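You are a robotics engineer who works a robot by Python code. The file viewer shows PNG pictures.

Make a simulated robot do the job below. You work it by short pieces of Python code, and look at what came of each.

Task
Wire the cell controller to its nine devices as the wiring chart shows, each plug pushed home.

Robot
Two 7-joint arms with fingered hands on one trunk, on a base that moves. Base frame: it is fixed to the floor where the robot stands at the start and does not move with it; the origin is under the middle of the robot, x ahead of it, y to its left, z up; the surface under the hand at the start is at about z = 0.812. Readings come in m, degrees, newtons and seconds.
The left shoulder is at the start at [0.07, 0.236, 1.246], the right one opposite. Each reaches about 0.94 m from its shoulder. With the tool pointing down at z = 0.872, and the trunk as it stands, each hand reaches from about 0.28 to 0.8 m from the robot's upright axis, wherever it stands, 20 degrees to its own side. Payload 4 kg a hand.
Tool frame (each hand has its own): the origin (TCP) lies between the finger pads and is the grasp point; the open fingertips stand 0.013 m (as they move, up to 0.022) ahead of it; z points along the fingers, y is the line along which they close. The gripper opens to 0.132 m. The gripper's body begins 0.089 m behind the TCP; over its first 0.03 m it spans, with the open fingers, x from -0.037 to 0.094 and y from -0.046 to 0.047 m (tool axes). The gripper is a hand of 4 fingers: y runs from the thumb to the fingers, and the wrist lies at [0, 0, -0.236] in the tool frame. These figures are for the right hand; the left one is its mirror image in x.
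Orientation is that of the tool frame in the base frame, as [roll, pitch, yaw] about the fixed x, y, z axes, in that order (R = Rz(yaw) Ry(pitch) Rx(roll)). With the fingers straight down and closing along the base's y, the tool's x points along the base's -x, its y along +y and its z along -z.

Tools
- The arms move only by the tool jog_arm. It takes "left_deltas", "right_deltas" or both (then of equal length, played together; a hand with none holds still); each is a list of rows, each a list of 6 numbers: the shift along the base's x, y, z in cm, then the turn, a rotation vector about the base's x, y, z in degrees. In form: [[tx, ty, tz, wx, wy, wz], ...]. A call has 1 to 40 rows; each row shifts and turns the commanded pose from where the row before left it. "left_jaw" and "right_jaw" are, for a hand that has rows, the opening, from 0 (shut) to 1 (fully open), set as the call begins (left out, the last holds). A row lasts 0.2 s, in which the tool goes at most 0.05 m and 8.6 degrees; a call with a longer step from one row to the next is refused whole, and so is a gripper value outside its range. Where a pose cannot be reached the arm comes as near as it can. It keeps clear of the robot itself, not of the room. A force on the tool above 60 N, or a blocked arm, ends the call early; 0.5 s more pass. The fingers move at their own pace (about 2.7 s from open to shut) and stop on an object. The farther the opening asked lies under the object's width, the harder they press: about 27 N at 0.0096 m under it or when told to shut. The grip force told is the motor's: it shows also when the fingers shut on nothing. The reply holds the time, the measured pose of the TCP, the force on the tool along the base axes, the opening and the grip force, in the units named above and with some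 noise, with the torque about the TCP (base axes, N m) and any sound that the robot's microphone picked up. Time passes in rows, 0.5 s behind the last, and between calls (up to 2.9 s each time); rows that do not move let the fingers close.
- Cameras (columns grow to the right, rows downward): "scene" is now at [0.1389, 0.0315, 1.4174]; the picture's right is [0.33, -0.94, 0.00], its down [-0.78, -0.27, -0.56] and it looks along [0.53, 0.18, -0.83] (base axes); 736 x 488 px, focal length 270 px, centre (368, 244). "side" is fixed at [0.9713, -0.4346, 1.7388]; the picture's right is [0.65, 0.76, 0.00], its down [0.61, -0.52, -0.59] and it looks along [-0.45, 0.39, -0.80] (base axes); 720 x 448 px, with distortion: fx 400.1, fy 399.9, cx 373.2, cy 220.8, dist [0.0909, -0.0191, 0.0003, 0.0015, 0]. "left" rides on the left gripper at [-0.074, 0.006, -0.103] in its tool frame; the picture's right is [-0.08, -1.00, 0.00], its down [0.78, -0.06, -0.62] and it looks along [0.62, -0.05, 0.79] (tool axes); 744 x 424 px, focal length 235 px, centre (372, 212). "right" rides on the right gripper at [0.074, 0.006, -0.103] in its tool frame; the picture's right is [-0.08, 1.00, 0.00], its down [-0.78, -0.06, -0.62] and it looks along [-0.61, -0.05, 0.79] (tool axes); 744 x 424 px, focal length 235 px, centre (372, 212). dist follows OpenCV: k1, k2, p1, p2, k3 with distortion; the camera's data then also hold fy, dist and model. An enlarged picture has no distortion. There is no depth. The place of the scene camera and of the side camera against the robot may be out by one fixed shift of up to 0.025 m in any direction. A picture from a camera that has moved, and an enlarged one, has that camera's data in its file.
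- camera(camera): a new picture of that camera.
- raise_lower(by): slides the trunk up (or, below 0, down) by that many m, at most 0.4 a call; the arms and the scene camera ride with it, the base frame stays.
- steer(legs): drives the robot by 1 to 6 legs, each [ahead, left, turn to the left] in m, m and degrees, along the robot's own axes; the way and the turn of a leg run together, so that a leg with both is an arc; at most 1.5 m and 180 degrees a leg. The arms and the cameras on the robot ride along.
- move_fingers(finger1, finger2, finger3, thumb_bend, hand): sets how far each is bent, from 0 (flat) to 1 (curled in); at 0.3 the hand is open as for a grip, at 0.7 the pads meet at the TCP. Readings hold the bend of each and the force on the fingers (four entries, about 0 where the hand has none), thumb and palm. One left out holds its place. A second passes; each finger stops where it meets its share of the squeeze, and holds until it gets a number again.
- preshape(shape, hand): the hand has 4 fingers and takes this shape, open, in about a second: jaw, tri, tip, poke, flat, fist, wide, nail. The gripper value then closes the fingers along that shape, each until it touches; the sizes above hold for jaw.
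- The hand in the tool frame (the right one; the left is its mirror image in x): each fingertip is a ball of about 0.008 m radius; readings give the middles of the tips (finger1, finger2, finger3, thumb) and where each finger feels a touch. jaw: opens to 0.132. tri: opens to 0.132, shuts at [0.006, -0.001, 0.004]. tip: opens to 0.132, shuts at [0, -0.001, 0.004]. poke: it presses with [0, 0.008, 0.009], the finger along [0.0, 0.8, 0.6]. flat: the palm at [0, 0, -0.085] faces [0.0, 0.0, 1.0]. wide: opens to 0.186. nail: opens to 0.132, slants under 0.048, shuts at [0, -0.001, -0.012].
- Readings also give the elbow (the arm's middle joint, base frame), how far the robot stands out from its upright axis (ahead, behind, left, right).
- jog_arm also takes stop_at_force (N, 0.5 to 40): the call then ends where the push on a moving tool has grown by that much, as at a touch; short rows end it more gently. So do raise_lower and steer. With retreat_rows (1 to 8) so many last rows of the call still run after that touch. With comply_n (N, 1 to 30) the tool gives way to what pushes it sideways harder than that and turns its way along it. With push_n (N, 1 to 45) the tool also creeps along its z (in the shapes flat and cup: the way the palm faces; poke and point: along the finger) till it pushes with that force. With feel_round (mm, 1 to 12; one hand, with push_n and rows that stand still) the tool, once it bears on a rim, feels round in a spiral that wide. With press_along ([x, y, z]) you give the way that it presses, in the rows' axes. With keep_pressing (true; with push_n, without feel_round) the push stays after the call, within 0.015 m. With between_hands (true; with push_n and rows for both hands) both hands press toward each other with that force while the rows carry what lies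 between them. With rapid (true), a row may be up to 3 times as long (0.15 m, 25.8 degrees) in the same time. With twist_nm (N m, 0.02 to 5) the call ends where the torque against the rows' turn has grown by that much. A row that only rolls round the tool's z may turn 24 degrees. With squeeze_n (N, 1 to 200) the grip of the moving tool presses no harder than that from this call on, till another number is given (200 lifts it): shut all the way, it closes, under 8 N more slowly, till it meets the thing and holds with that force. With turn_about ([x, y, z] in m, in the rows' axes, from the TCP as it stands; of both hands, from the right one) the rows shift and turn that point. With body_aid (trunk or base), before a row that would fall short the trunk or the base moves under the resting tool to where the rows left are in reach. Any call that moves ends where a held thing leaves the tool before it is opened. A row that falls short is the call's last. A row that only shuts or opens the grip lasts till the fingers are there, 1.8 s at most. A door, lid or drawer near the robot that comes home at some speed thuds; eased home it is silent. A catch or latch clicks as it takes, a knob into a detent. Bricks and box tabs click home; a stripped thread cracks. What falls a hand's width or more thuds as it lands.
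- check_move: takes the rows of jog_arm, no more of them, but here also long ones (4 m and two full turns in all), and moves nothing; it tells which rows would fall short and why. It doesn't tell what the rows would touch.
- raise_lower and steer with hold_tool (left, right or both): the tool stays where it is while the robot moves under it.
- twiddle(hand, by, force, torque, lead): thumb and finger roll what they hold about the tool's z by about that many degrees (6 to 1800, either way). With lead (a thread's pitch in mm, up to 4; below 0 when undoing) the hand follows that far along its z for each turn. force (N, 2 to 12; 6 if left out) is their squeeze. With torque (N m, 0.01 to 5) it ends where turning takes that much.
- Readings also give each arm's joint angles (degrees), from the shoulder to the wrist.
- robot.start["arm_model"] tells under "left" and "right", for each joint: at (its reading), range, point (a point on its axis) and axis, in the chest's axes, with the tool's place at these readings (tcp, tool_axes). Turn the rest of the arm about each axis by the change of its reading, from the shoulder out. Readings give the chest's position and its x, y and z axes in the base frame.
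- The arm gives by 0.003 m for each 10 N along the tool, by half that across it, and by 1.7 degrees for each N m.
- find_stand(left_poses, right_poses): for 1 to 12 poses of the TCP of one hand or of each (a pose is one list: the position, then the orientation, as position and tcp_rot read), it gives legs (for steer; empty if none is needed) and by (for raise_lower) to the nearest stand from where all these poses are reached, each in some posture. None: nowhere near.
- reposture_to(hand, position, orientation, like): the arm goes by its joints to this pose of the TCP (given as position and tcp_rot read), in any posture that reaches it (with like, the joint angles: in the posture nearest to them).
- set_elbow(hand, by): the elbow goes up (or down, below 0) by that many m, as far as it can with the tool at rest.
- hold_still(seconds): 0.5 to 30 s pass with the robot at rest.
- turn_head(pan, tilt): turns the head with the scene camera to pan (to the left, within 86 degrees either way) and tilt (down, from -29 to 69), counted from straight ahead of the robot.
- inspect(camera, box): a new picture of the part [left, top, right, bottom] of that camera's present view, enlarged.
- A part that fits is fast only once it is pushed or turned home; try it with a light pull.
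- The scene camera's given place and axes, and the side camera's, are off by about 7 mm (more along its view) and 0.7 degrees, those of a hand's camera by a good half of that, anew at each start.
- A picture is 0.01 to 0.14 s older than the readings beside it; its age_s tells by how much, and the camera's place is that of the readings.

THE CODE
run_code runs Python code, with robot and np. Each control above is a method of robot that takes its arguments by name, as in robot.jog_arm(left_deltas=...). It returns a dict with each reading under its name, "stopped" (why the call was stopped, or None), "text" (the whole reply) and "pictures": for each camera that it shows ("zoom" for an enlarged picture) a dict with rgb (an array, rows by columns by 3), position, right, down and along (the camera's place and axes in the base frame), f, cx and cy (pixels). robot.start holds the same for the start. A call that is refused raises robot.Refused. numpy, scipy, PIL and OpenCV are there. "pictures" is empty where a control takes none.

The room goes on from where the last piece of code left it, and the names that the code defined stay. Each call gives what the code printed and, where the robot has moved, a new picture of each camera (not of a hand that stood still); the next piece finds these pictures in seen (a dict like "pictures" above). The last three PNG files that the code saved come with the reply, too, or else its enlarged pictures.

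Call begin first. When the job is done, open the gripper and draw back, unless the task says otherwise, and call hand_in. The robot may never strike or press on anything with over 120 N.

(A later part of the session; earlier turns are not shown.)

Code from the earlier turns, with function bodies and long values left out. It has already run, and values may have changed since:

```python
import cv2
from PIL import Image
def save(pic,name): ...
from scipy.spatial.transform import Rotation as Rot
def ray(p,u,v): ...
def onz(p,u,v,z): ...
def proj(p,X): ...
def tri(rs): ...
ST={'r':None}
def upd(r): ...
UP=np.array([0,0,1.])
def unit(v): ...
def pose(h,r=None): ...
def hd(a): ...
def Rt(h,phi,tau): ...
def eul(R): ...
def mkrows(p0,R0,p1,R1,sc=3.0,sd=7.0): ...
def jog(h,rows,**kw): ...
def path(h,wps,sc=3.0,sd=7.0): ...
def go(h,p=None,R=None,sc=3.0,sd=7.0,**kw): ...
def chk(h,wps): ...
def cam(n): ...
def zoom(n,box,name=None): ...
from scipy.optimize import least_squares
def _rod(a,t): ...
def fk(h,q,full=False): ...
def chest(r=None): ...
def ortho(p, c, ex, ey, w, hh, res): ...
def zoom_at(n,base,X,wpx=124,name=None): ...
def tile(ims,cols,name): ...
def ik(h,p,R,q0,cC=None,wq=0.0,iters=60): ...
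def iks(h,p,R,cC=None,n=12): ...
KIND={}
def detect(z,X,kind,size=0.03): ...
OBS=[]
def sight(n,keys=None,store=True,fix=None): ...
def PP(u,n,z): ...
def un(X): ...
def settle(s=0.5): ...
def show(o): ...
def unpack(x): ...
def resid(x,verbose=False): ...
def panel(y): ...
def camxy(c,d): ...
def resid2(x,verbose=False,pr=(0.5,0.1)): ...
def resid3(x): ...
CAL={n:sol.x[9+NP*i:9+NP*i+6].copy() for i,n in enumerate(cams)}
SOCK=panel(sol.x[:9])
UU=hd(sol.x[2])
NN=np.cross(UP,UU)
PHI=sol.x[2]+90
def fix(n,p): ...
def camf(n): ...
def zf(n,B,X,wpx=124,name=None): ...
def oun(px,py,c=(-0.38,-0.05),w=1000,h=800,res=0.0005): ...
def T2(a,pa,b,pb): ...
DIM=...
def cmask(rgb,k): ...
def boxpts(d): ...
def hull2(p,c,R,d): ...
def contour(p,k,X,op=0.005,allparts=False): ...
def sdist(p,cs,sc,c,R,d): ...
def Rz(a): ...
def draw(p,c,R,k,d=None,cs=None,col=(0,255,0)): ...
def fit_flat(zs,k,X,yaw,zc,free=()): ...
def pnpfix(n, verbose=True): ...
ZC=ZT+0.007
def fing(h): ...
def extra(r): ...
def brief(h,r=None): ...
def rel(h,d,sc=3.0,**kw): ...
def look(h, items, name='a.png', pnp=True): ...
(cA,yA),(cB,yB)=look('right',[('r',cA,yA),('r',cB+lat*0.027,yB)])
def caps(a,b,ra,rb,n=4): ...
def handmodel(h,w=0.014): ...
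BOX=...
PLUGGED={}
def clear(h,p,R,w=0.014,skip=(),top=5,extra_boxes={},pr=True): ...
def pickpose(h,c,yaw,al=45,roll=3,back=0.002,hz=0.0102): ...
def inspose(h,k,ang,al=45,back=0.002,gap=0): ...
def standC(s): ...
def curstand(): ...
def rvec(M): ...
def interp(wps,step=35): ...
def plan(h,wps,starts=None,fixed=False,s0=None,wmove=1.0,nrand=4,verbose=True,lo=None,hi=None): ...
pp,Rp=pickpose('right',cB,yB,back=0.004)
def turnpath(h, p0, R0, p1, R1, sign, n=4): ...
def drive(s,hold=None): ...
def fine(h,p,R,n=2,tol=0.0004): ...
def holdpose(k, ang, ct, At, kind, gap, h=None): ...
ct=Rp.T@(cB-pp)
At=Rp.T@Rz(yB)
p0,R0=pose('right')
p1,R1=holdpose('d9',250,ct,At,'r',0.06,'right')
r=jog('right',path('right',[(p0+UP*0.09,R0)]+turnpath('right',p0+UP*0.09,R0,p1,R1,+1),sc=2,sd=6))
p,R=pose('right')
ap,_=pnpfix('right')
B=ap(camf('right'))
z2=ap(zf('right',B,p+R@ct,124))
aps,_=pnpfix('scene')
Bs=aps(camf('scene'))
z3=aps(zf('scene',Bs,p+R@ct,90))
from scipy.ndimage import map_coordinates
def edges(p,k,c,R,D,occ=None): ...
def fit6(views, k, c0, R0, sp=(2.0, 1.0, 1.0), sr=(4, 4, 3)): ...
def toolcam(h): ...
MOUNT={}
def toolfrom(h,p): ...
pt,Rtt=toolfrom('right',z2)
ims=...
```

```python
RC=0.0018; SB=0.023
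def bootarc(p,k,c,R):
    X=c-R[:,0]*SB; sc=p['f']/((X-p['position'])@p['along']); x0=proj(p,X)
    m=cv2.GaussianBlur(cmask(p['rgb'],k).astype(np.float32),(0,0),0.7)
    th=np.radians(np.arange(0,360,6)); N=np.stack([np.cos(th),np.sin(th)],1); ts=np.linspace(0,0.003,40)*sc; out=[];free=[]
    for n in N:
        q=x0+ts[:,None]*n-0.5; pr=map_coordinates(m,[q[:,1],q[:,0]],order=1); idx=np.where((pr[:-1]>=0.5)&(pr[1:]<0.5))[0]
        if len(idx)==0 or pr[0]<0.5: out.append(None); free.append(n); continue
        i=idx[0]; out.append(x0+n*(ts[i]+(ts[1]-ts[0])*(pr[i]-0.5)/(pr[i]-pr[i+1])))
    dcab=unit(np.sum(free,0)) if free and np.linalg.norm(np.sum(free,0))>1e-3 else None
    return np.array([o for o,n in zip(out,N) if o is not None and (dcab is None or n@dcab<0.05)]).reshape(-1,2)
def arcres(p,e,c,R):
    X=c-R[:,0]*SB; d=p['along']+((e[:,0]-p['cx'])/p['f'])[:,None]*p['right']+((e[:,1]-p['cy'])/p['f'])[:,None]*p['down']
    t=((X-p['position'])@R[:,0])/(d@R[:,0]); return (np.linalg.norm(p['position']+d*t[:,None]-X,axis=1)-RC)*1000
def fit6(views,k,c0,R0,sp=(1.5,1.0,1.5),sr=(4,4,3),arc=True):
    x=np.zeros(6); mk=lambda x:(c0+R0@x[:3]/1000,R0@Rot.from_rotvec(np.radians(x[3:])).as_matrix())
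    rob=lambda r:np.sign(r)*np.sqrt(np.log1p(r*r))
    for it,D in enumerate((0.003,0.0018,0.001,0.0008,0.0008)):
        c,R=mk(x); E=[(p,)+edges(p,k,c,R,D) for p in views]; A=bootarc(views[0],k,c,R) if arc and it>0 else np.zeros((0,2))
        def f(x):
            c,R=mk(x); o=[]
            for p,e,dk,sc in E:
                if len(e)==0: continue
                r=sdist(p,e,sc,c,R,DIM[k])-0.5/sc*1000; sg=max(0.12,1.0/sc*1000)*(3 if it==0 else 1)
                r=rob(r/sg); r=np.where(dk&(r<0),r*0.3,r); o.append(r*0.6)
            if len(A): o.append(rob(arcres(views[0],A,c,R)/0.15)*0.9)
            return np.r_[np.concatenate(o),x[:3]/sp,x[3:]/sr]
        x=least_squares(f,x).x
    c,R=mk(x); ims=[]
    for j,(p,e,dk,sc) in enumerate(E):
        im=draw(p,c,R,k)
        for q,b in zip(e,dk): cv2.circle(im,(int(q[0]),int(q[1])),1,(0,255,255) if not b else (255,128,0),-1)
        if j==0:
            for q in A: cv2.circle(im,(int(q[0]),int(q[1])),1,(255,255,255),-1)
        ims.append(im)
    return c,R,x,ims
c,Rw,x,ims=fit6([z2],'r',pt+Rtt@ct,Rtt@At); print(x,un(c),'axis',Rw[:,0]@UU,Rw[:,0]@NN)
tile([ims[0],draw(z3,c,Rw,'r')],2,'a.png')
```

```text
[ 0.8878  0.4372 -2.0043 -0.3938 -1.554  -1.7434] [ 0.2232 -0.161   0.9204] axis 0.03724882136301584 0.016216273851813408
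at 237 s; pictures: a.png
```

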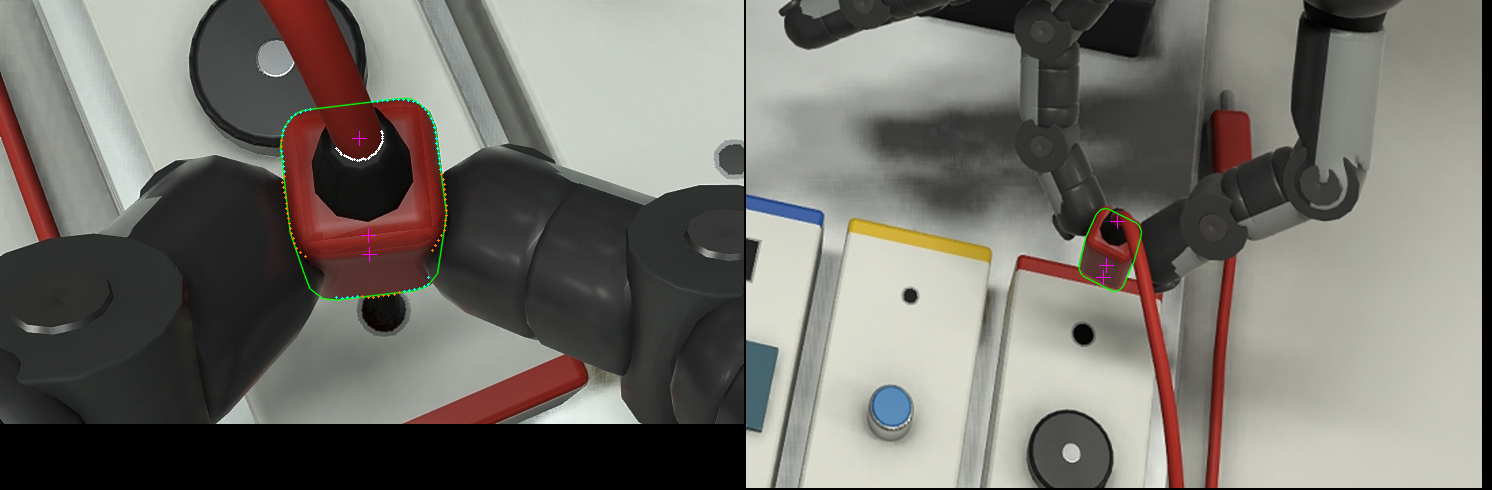

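```python
HAND={}
def measure(h,k,verbose=True):
    ap,n=pnpfix(h,verbose); B=ap(camf(h)); pt,Rtt=toolfrom(h,B); ct,At=HAND[h]
    z=ap(zf(h,B,pt+Rtt@ct,124)); c,Rw,x,ims=fit6([z],k,pt+Rtt@ct,Rtt@At,sp=(0.7,1.0,1.5))
    HAND[h]=(Rtt.T@(c-pt),Rtt.T@Rw)
    return pt,Rtt,c,Rw,x,ims[0]
def servo(h,key,gap,n=2,name='a.png',square=None,tol=0.0003):
    k=KIND[key]; d=DIM[k]
    for i in range(n+1):
        settle(); pt,Rtt,c,Rw,x,im=measure(h,k,verbose=(i==0))
        a=Rw[:,0]; tip=c+a*(d['L']/2+d['pin']); e=un(tip)-un(SOCK[key])
        ax=np.cross(a,-UP); Rc=Rot.from_rotvec(ax).as_matrix(); tw=0
        if k=='b':
            y=Rc@Rw[:,1]; tw=(np.degrees(np.arctan2(y@NN,y@UU))+45)%90-45; Rc=Rz(-tw)@Rc
        print('fit d',x.round(1),'tip err mm',(e*1000).round(2),'tilt u,n',np.degrees([a@UU,a@NN]).round(1),'twist',round(tw,1))
        if i==n or (np.hypot(e[0],e[1])<tol and abs(e[2]-gap)<0.001 and np.linalg.norm(ax)<0.012 and abs(tw)<0.8): break
        ctgt=SOCK[key]+UP*(gap+d['L']/2+d['pin']); p1=ctgt+Rc@(pt-c)
        jog(h,mkrows(pt,Rtt,p1,Rc@Rtt,0.8,3))
    save({'rgb':im},name); return e
HAND['right']=(Rtt.T@(c-pt),Rtt.T@Rw); print(HAND['right'])
e=servo('right','d9',0.012,n=1); e=servo('right','d9',0.004,n=3); brief('right'); clear('right',*pose('right'))
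```

```text
(array([ 0.0002, -0.0012,  0.0111]), array([[-0.7269,  0.02  , -0.6865],
       [-0.0289,  0.9978,  0.0596],
       [ 0.6862,  0.0631, -0.7247]]))
pnp right 7 shift(u,n,z) mm [0.86 1.17 0.84] rot [-0.03 -0.07 -0.01]
fit d [ 0.1  0.  -0.   0.1  0.   0. ] tip err mm [-0.14  0.42 48.8 ] tilt u,n [2.1 0.9] twist 0
   >> right_touch: [-, [0.0001, 0.0057, 0.0036], -, [0.0004, -0.0077, 0.0029]]
fit d [ 0.3  0.1 -0.2  0.   0.5  0.1] tip err mm [-0.48  0.35 12.74] tilt u,n [-0.1 -0.3] twist 0
pnp right 6 shift(u,n,z) mm [ 0.86 -0.36  0.84] rot [-0.03 -0.04  0.07]
fit d [ 0.2 -0.  -0.  -0.1 -0.  -0.2] tip err mm [-0.33  0.32 12.62] tilt u,n [ 0.  -0.3] twist 0
   >> right_touch: [-, [-0.0005, 0.0064, 0.0049], -, [0.0, -0.0079, 0.0024]]
fit d [-0.1  0.1  0.  -0.2  0.3  0.5] tip err mm [-0.37 -0.41  4.09] tilt u,n [-0.5 -0.4] twist 0
   >> right_touch: [-, [0.0006, 0.0063, 0.0039], -, [-0.0003, -0.0078, 0.0033]]
fit d [-0.1 -0.1  0.2 -0.1 -1.3 -0.6] tip err mm [-0.53  0.62  4.38] tilt u,n [0.4 1. ] twist 0
   >> right_touch: [-, [-0.0002, 0.0061, 0.0045], -, [0.0, -0.0082, 0.0026]]
fit d [-0.2  0.1  0.   0.2  0.4  0.5] tip err mm [ 0.29 -0.4   3.63] tilt u,n [-0.5 -0.2] twist 0
right t 242.9 unz [ 0.2257 -0.154   0.8829] rot [177.6, -46.9, -176.5] F [0.3, -0.3, -0.2] w 0.106 g 10.3 q [71, 29, -108, 75, -68, 37, 76]
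clear: dev9/ttip 22.1, dev9/ftip 23.4, feat9/ttip 25.4, dev8/ftip 28.6, dev9/fing 33.2
at 243 s; pictures: scene, right, side, a.png
```

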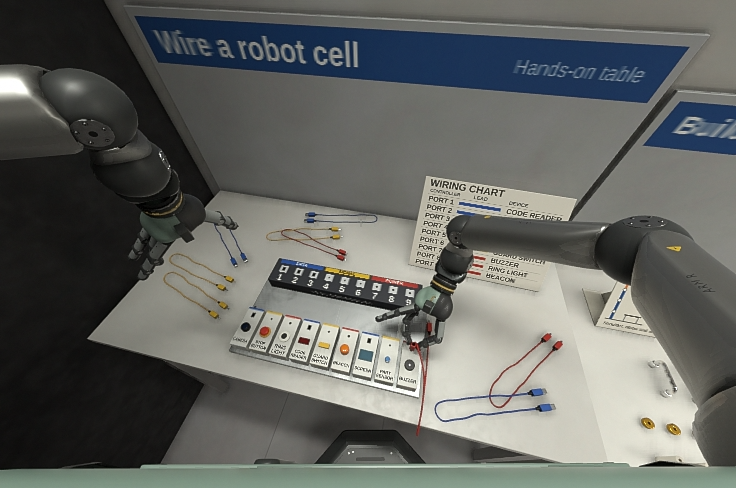

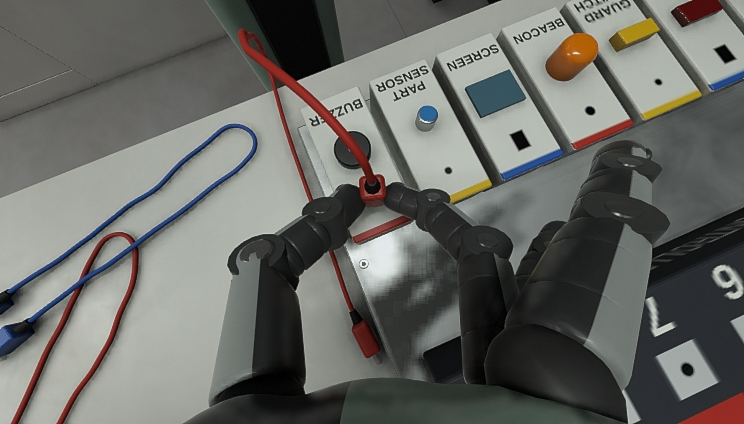

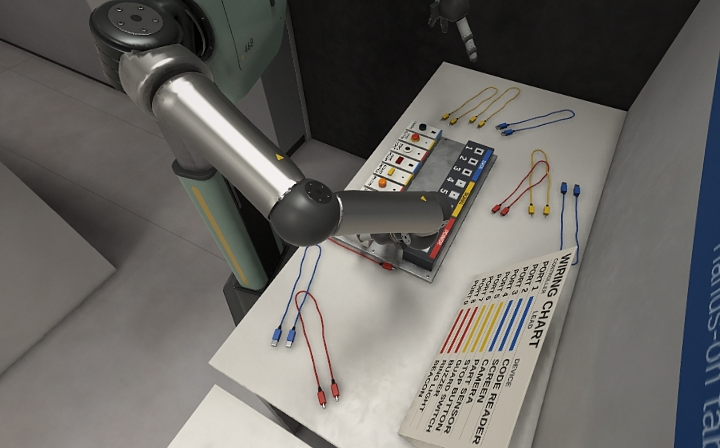

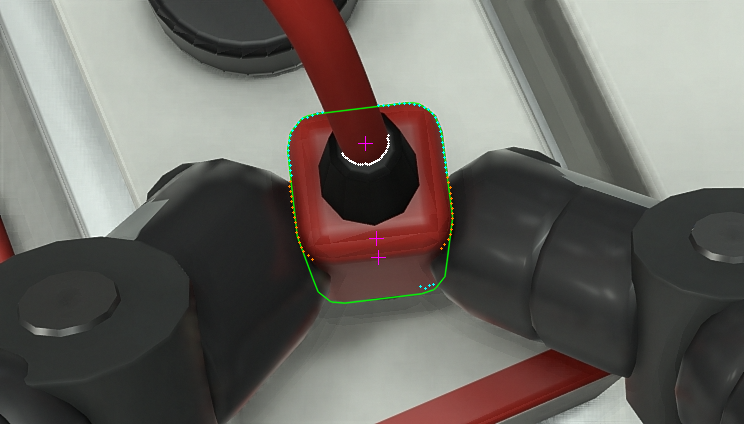

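```python
def mf(h,r=None):
    r=r or ST['r']; F=np.array(r.get(h+'_mean force',r[h+'_ft_force'])); return np.array([F@UU,F@NN,F[2]])
def sounds(r): 
    return [l for l in r['text'].split('\n') if l.split(':')[0] not in robot.start and not any(s in l for s in('mean force','joints allow','_touch'))and l.strip()]
def extra(r):
    out=sounds(r)
    if out: print('   >>',' | '.join(out))
z0=pose('right')[0][2]
for i in range(12):
    r=jog('right',[[0,0,-0.075,0,0,0]]*2+[[0]*6]*3); F=mf('right')
    print(i,'cmd',1.5*(i+1),'dz %.1f'%((z0-pose('right')[0][2])*1000),'F',F.round(1),r['right_finger forces'],r['right_ft_torque'])
    if F[2]>7 or np.hypot(F[0],F[1])>5: break
pt,Rtt,c,Rw,x,im=measure('right','r'); print(x,(un(c+Rw[:,0]*0.013)-un(SOCK['d9']))*1000); save({'rgb':im},'a.png')
```

```text
0 cmd 1.5 dz 2.2 F [ 0.2  0.  -0.3] [0.0, 10.7, 0.1, 0.1, 10.7, 0.1] [-0.01, -0.01, 0.02]
1 cmd 3.0 dz 3.7 F [ 0.1  0.3 -0.2] [0.1, 10.7, 0.1, 0.1, 10.7, 0.0] [-0.03, 0.0, 0.01]
2 cmd 4.5 dz 5.6 F [ 0.2 -0.  -0.4] [0.0, 10.8, 0.0, 0.1, 10.7, 0.1] [0.0, -0.02, -0.02]
3 cmd 6.0 dz 6.3 F [-0.1  0.4 -0.4] [0.1, 10.9, 0.0, 0.0, 10.5, 0.0] [0.03, -0.02, 0.0]
4 cmd 7.5 dz 7.9 F [0.5 0.2 2.5] [0.1, 11.1, 0.1, 0.0, 10.7, 0.0] [0.03, 0.03, -0.02]
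5 cmd 9.0 dz 8.0 F [0.2 0.7 2.9] [0.0, 10.9, 0.0, 0.0, 11.1, 0.1] [0.02, -0.01, 0.02]
6 cmd 10.5 dz 8.2 F [-0.2  1.4  4.6] [0.0, 11.6, 0.0, 0.0, 10.9, 0.1] [0.01, 0.01, -0.05]
7 cmd 12.0 dz 10.1 F [0.4 0.9 6.5] [0.0, 11.7, 0.1, 0.0, 11.8, 0.0] [-0.03, 0.03, -0.03]
8 cmd 13.5 dz 11.7 F [0.8 1.4 9. ] [0.0, 12.2, 0.1, 0.0, 12.5, 0.1] [-0.02, 0.05, 0.04]
pnp right 5 shift(u,n,z) mm [-0.23 -0.5   0.19] rot [-0.11 -0.06 -0.05]
[-0.8549  0.0661  0.0367 -0.1453  2.3549 -0.7907] [ 0.1054 -0.0772  2.7099]
at 253 s; pictures: scene, right, side, a.png
```

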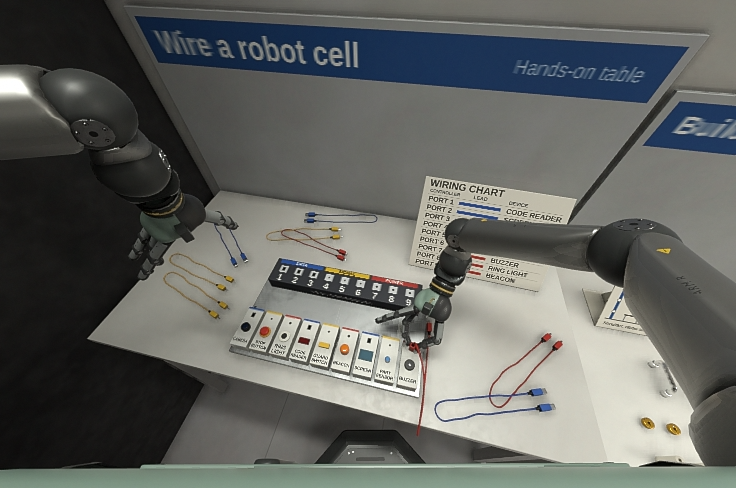

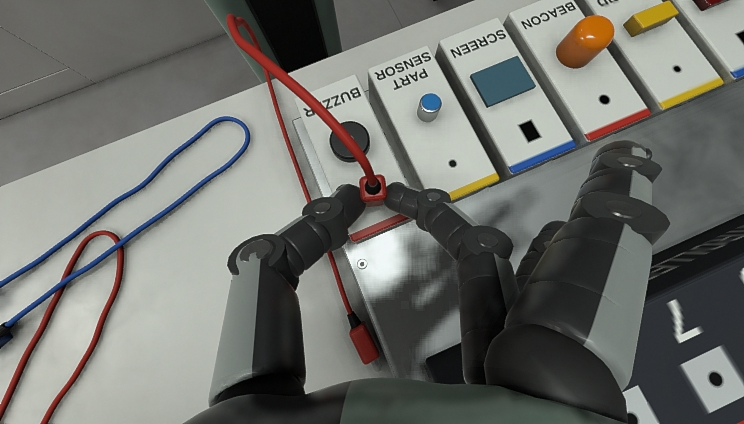

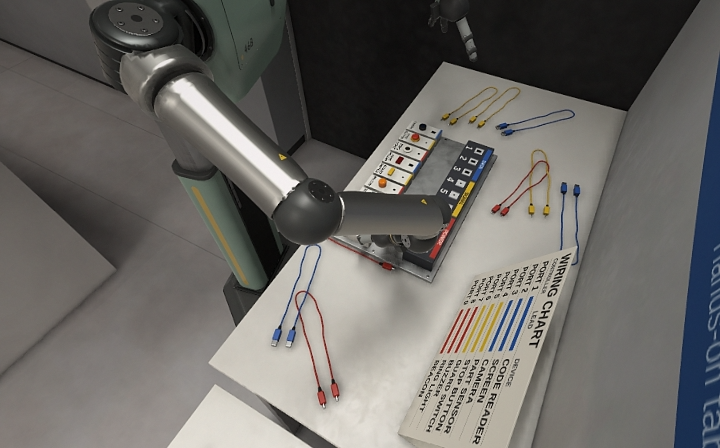

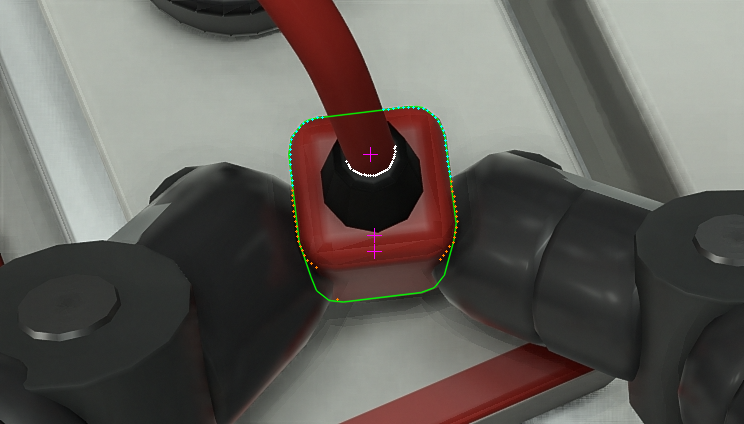

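```python
for i in range(7):
    r=jog('right',[[0,0,-0.06,0,0,0]]*2+[[0]*6]*3); F=mf('right')
    pt,Rtt,c,Rw,x,im=measure('right','r',False)
    print(i,'dz %.1f'%((z0-pose('right')[0][2])*1000),'F',F.round(1),r['right_finger forces'],'face',((un(c+Rw[:,0]*0.013)-un(SOCK['d9']))*1000).round(1),'tilt',np.degrees([Rw[:,0]@UU,Rw[:,0]@NN]).round(1),'tcpz',round(pt[2],4))
    if F[2]>17 or np.hypot(F[0],F[1])>6: break
save({'rgb':im},'a.png')
```

```text
0 dz 12.2 F [ 1.3  1.9 10.4] [0.0, 12.3, 0.0, 0.0, 13.2, 0.0] face [-0.8 -3.4  2.6] tilt [ -2.1 -11.5] tcpz 0.8702
1 dz 12.3 F [ 0.7  1.6 12.4] [0.1, 12.9, 0.0, 0.0, 13.2, 0.0] face [-2.3 -1.9  2.2] tilt [-7.4 -9.9] tcpz 0.8695
   >> heard: snap
2 dz 16.1 F [0.8 1.6 9.3] [0.1, 12.7, 0.0, 0.0, 13.1, 0.1] face [-2.6 -2.6 -0.2] tilt [-7.4 -9.9] tcpz 0.8673
3 dz 16.7 F [0.2 1.3 9.6] [0.1, 13.1, 0.0, 0.1, 12.7, 0.0] face [-2.4 -2.4 -1.2] tilt [-7.5 -9.8] tcpz 0.8664
4 dz 16.9 F [-0.4  1.1 13.6] [0.1, 13.3, 0.0, 0.0, 13.0, 0.0] face [-2.7 -2.8 -1.7] tilt [ -7.7 -10. ] tcpz 0.8658
5 dz 17.2 F [ 0.5  0.  14.2] [0.0, 13.2, 0.0, 0.0, 13.5, 0.1] face [-2.8 -2.8 -1.8] tilt [ -7.7 -10. ] tcpz 0.8655
6 dz 17.7 F [ 0.  -0.4 14.7] [0.0, 13.1, 0.1, 0.0, 13.4, 0.0] face [-3.  -2.9 -2.3] tilt [ -7.9 -10. ] tcpz 0.8644
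at 261 s; pictures: scene, right, side, a.png
```

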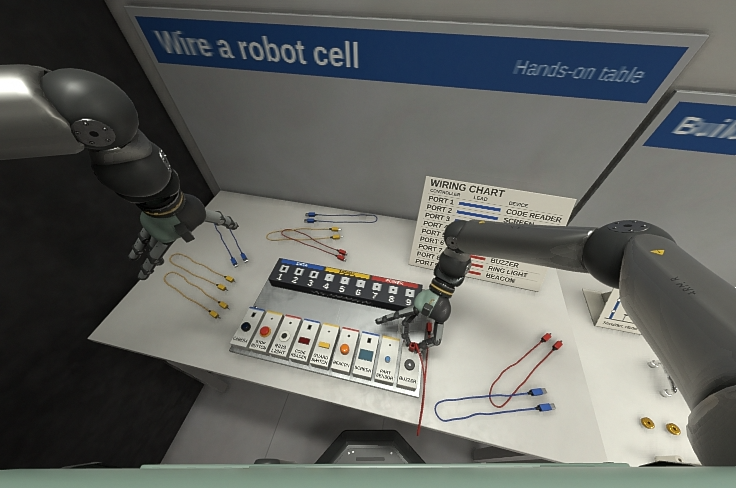

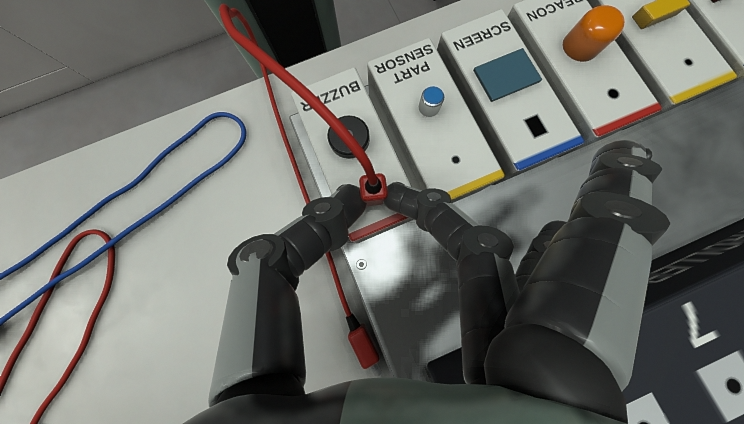

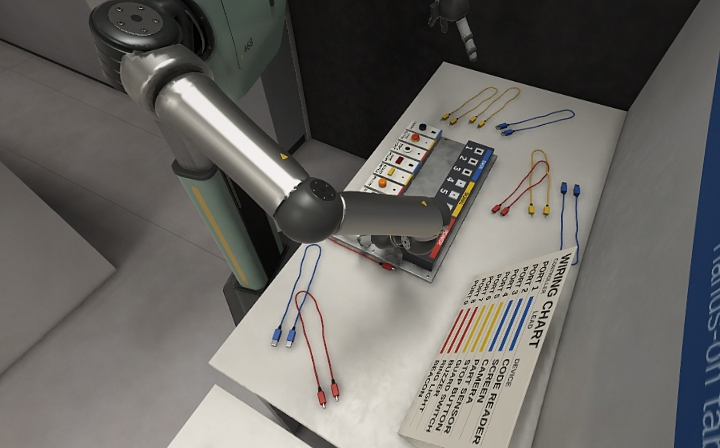

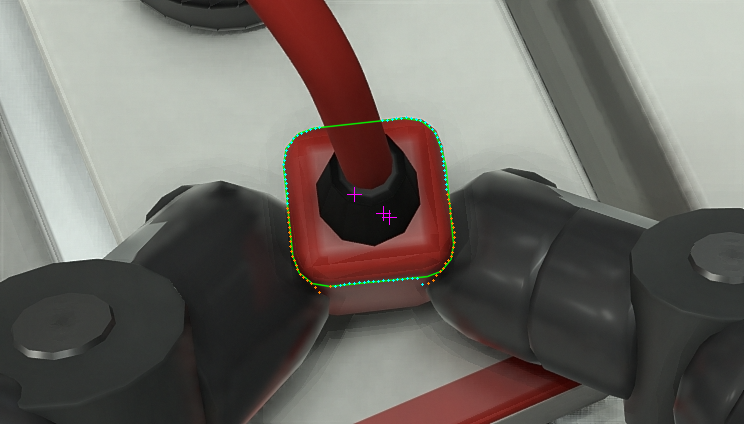

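```python
for i in range(9):
    r=jog('right',[[0,0,0.06,0,0,0]]*2+[[0]*6]*3); F=mf('right'); print('dz %.1f'%((z0-pose('right')[0][2])*1000),F.round(1))
    if F[2]<-1.5: break
r=jog('right',[[0,0,-0.05,0,0,0]]*2+[[0]*6]*3); print(mf('right'))
r=upd(robot.move_fingers(finger2=0.63,thumb_bend=0.62,hand='right')); extra(r); fing('right')
p,R=pose('right'); r=rel('right',UP*0.012-R[:,2]*0.012,sc=0.4,stop_at_force=4); brief('right')
r=rel('right',UP*0.03-R[:,2]*0.06,sc=1); settle(1); brief('right')
aps,_=pnpfix('scene'); Bs=aps(camf('scene')); z3=aps(zf('scene',Bs,SOCK['d9'],90))
ap,_=pnpfix('right'); B=ap(camf('right')); z2=ap(zf('right',B,SOCK['d9']+UP*0.013,124))
Rv=np.stack([-UP,hd(PHI-90+250+90),np.cross(-UP,hd(PHI-90+250+90))],1)
tile([draw(z2,SOCK['d9']+UP*0.013,Rv,'r'),draw(z3,SOCK['d9']+UP*0.013,Rv,'r')],2,'a.png')
```

```text
dz 17.5 [ 1.3  0.2 12.5]
dz 17.3 [-0.2  0.5  9.4]
dz 16.9 [0.9 1.  6.4]
dz 16.6 [-1.1  1.   3.2]
dz 17.4 [-0.3  1.   0.6]
dz 16.9 [-1.4  0.8 -2.4]
[-1.2523  0.0926  0.87  ]
fingers w 0.1146 g 0.0 [[0.0228, 0.1024, -0.0124], [0.0004, 0.02, 0.0044], [-0.0227, 0.1028, -0.0129], [-0.0001, -0.023, 0.0031]] [0.0, 0.63, 0.0, 0.61] [0.0, 0.0, 0.0, 0.0, 0.0, 0.0]
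right t 271.1 unz [ 0.2277 -0.1464  0.8864] rot [177.6, -46.9, -176.6] F [0.3, 0.6, 1.2] w 0.1145 g 0.0 q [71, 29, -107, 74, -70, 37, 74]
right t 274.3 unz [ 0.2449 -0.1038  0.9576] rot [177.5, -46.9, -176.6] F [0.3, -0.6, 0.5] w 0.1145 g 0.0 q [84, 30, -116, 76, -69, 48, 76]
pnp scene 16 shift(u,n,z) mm [-1.67 -0.4  -0.35] rot [ 0.03 -0.03  0.  ]
pnp right 8 shift(u,n,z) mm [-0.04  0.17  0.65] rot [ 0.04  0.   -0.07]
at 274 s; pictures: scene, right, side, a.png
```

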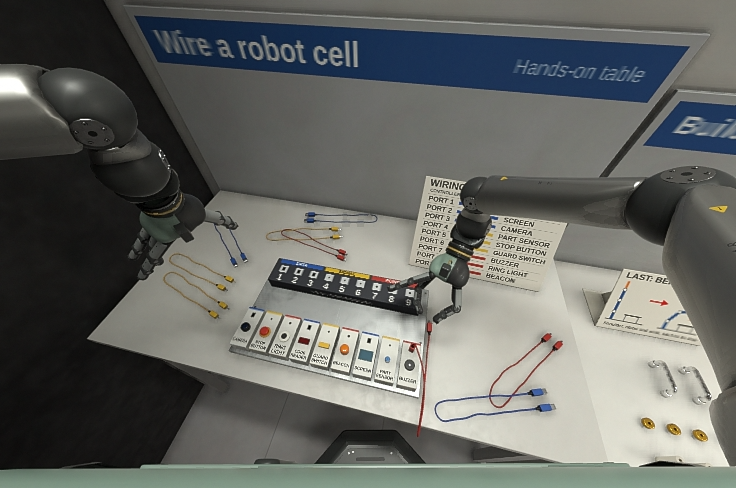

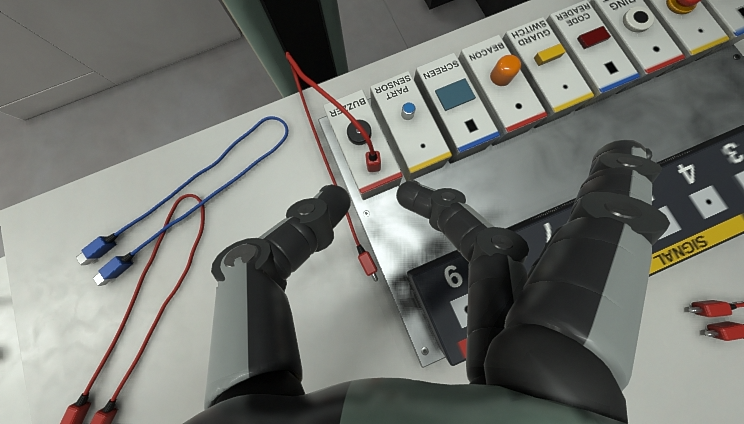

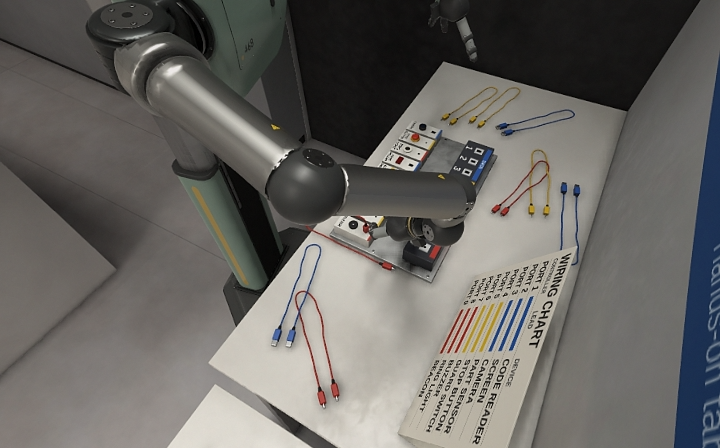

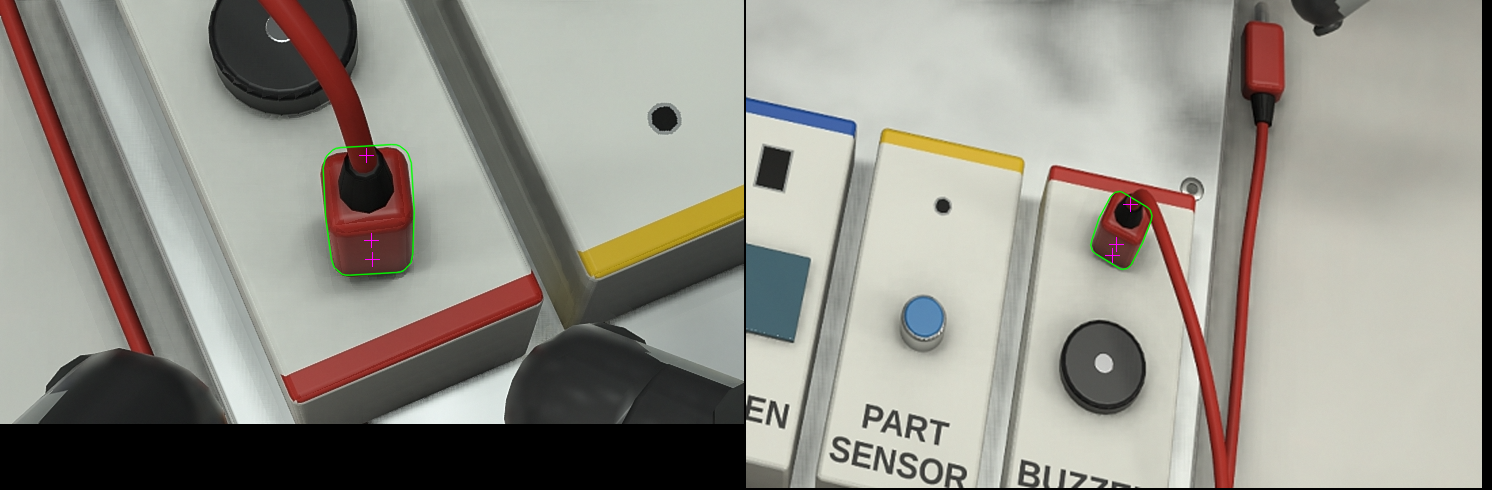

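```python
PLUGGED['d9']='r'
def cmask(rgb,k):
    hsv=cv2.cvtColor(cv2.GaussianBlur(rgb,(0,0),1),cv2.COLOR_RGB2HSV).astype(int); H,S_,V=hsv[...,0],hsv[...,1],hsv[...,2]
    if k=='r': m=((H<10)|(H>166))&(S_>62)&(V>35)
    if k=='y': m=(H>14)&(H<33)&(S_>80)&(V>45)
    if k=='b': m=(H>100)&(H<125)&(S_>80)&(V>35)
    return m.astype(np.uint8)
r=rel('right',UP*0.05)
r=upd(robot.preshape(shape='tip',hand='right'))
r=go('right',PP(0.30,-0.07,0.98),Rt('right',PHI-90+270,20)); settle(); brief('right')
(cA,yA),=look('right',[('r',PP(0.27,-0.075,ZC),PHI)])
B=camf('right'); im,xs,ys=ortho(B,PP(0.33,-0.1,0.805),UU,-NN,0.4,0.4,0.0005); Image.fromarray(im).save('b.png')
```

```text
right t 278.5 unz [ 0.3005 -0.0709  0.9806] rot [-180.0, -19.9, -159.0] F [0.3, -0.1, 0.0] w 0.1314 g 0.1 q [99, 34, -123, 98, -67, 23, 74]
pnp right 6 shift(u,n,z) mm [ 0.29 -0.48 -0.56] rot [-0.03 -0.09 -0.03]
r [ 0.2709 -0.0709  0.8073] yaw 26.1 panel 94.8 err 0.06
at 278 s; pictures: scene, right, side, a.png, b.png
```

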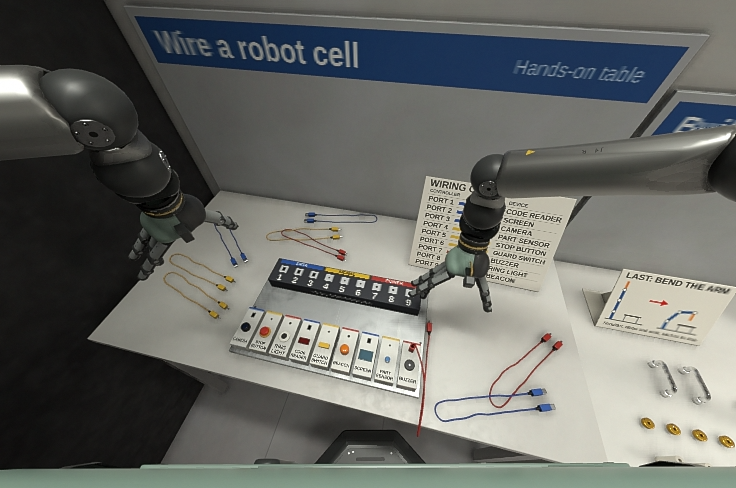

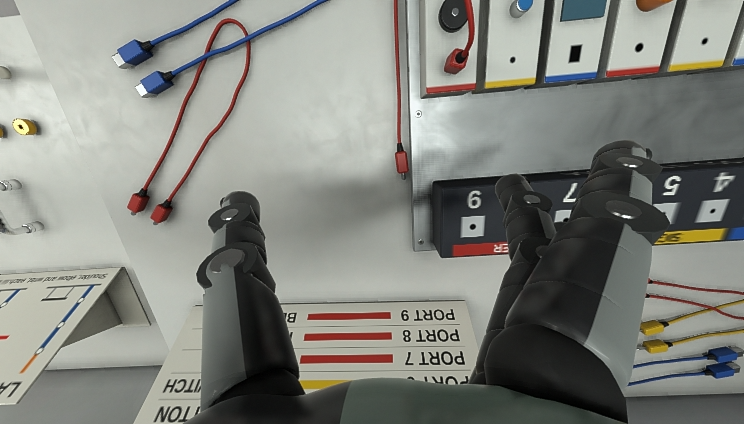

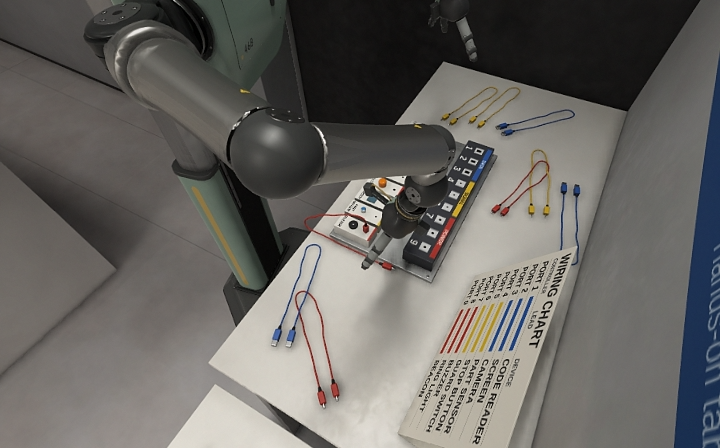

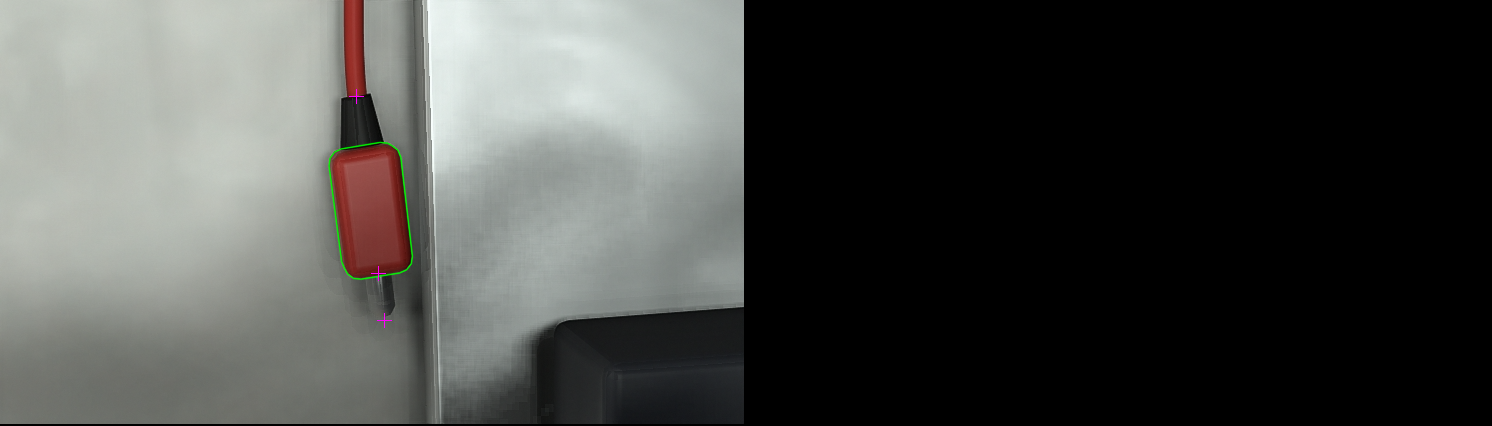

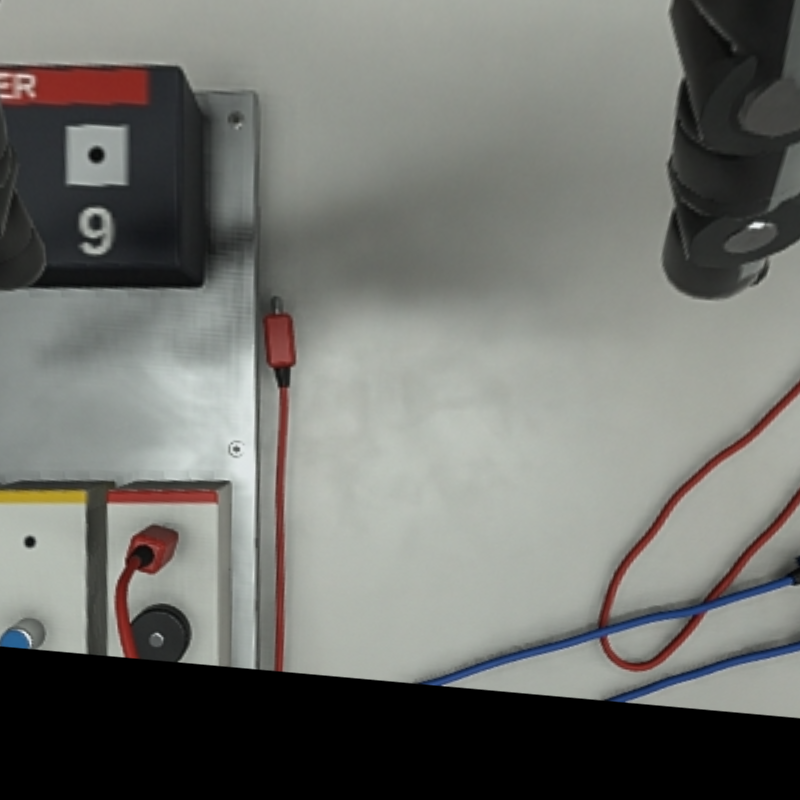

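```python
Rs=Rt('right',PHI,0)   # fingers on the +u side
pc=cA+UU*0.001; 
clear('right',pc*[1,1,0]+UP*0.822,Rs,0.03)
chk('right',[(pc+UP*0.15,Rt('right',PHI-90,0)),(pc+UP*0.1,Rs),(pc+UP*0.015,Rs),(pc+UP*0.01+UU*0.08,Rs)])
r=jog('right',path('right',[(pc+UP*0.17,Rt('right',PHI-90,0)),(pc+UP*0.13,Rs)]),jaw=0.22); brief('right')
r=go('right',pc+UP*0.04,Rs,sc=1.5); r=go('right',pc+UP*0.026,Rs,sc=1); 
r=jog('right',[[0,0,-0.15,0,0,0]]*14,stop_at_force=2.5); settle(); brief('right')
z=zoom('right',[290,140,470,250],'a.png')
```

```text
clear: plate/ttip 0.2, table/ftip 8.7, table/ttip 8.9, ctrl/thumb 14.6, ctrl/ttip 15.5
every row is in reach
right fingertips at the last pose, as now bent (base frame): [[0.665, -0.234, 0.83], [0.633, -0.216, 0.812], [0.621, -0.248, 0.827], [0.578, -0.076, 0.814]]
right t 284.5 unz [ 0.2736 -0.0699  0.9381] rot [180.0, -0.3, 21.5] F [-0.6, -0.2, -0.1] w 0.03 g 0.0 q [97, 33, -125, 111, -59, -5, -92]
   >> stopped in row 7 (right hand): the force on the tool changed by as much as was asked; the commanded pose now lies on the row's line, as far along as the tool got
right t 289.5 unz [ 0.2721 -0.0711  0.8256] rot [-179.8, -0.1, 21.5] F [-0.2, 0.3, 1.4] w 0.0288 g 0.2 q [82, 29, -125, 97, -52, -12, -101]
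at 290 s; pictures: scene, right, side, a.png
```

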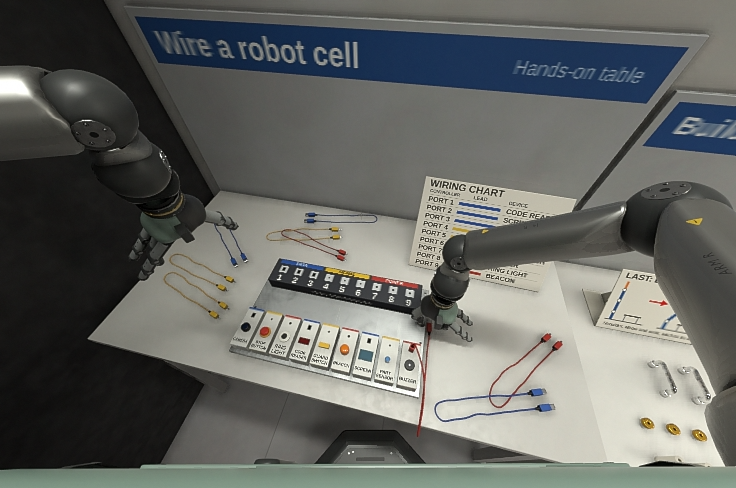

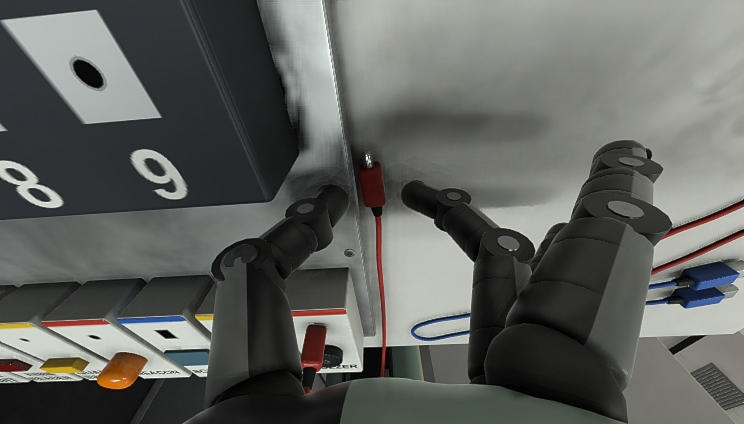

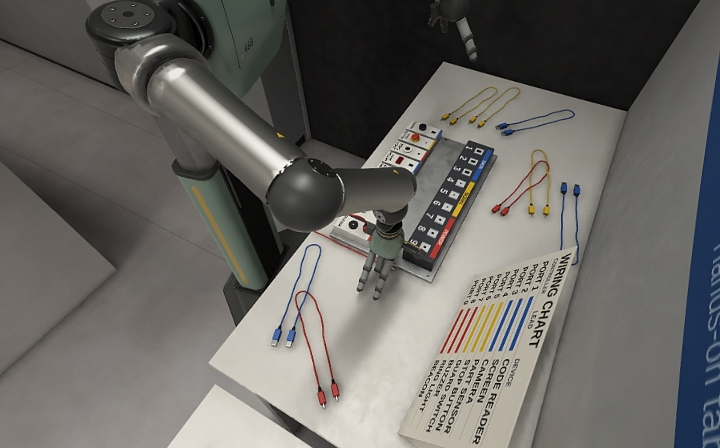

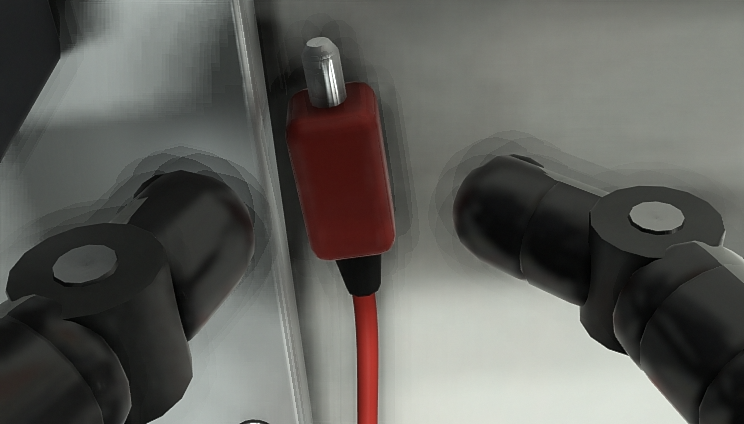

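```python
BOX['plate']=([-0.26,-0.262,0.8],[0.26,0.056,0.8105])
def seq(h,steps,sc=0.2,**kw):
    rows=[]
    for d in steps:
        d=np.asarray(d)*100; n=max(1,int(np.ceil(np.linalg.norm(d)/sc))); rows+=[list(d/n)+[0,0,0]]*n
    return jog(h,rows,**kw)
r=seq('right',[UU*0.016+UP*0.0003,UU*0.006-UP*0.003,UU*0.005-UP*0.005],stop_at_force=8); brief('right')
z=zoom('right',[290,140,470,250],'a.png')
```

```text
>> stopped in row 16 (right hand): the force on the tool changed by as much as was asked; the commanded pose now lies on the row's line, as far along as the tool got
right t 293.2 unz [ 0.2939 -0.0701  0.8257] rot [-179.5, 0.0, 21.4] F [-0.6, 0.7, 4.1] w 0.0291 g 0.1 q [82, 33, -126, 99, -50, -12, -104]
at 293 s; pictures: scene, right, side, a.png
```

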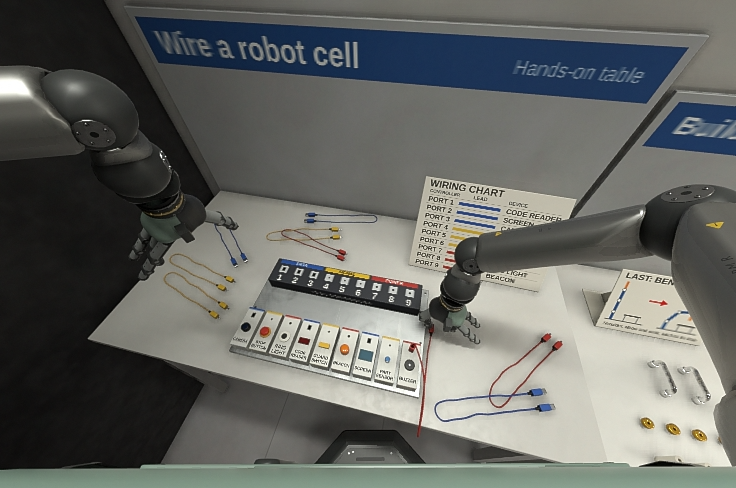

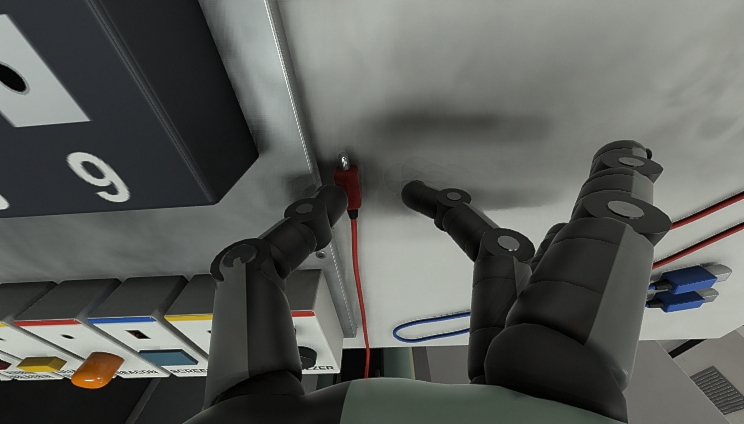

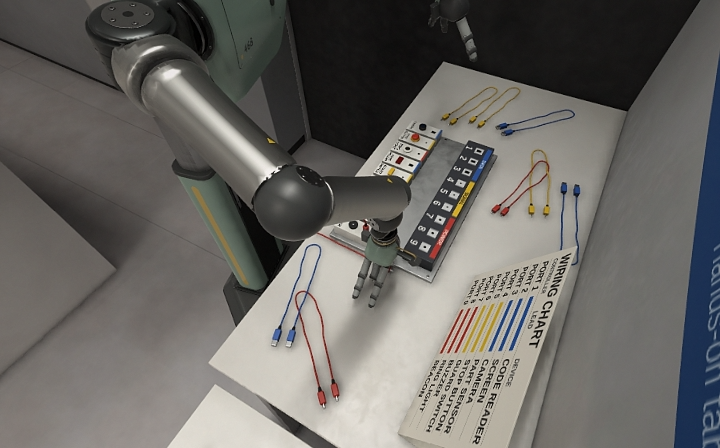

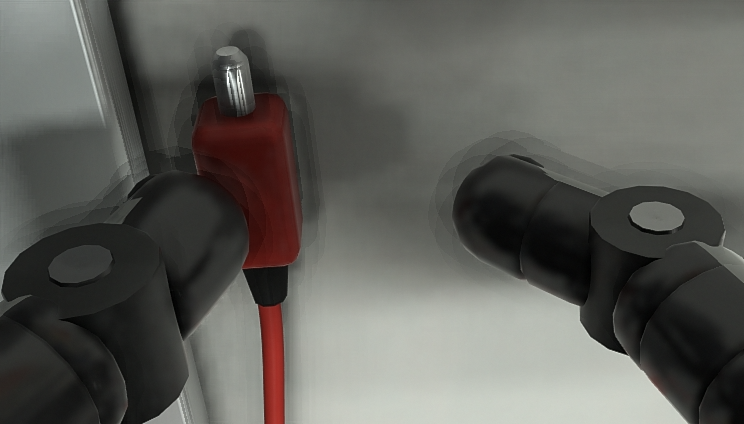

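```python
r=seq('right',[UU*0.01+UP*0.0008,UU*0.06-NN*0.005],sc=0.3,stop_at_force=8); brief('right')
r=seq('right',[-UU*0.004+UP*0.004,UP*0.06],sc=1.0)
r=go('right',PP(0.33,-0.08,0.95),Rt('right',PHI-15,30),jaw=0.6); settle(); brief('right')
(cA,yA),=look('right',[('r',PP(0.345,-0.075,ZC),PHI-10)])
```

```text
right t 298.7 unz [ 0.3623 -0.0769  0.8263] rot [179.8, 0.4, 21.4] F [-0.2, 1.2, 1.6] w 0.0292 g 0.0 q [80, 43, -125, 102, -50, -15, -112]
right t 302.6 unz [ 0.3283 -0.0801  0.9512] rot [-179.6, -30.4, 6.0] F [0.0, -0.6, -0.2] w 0.0774 g 0.0 q [92, 28, -128, 129, -80, -46, -45]
pnp right 9 shift(u,n,z) mm [-0.25 -0.4  -0.02] rot [ 0.11 -0.03 -0.01]
r [ 0.344  -0.0787  0.8073] yaw 12.3 panel 80.9 err 0.05
at 303 s; pictures: scene, right, side, a.png
```

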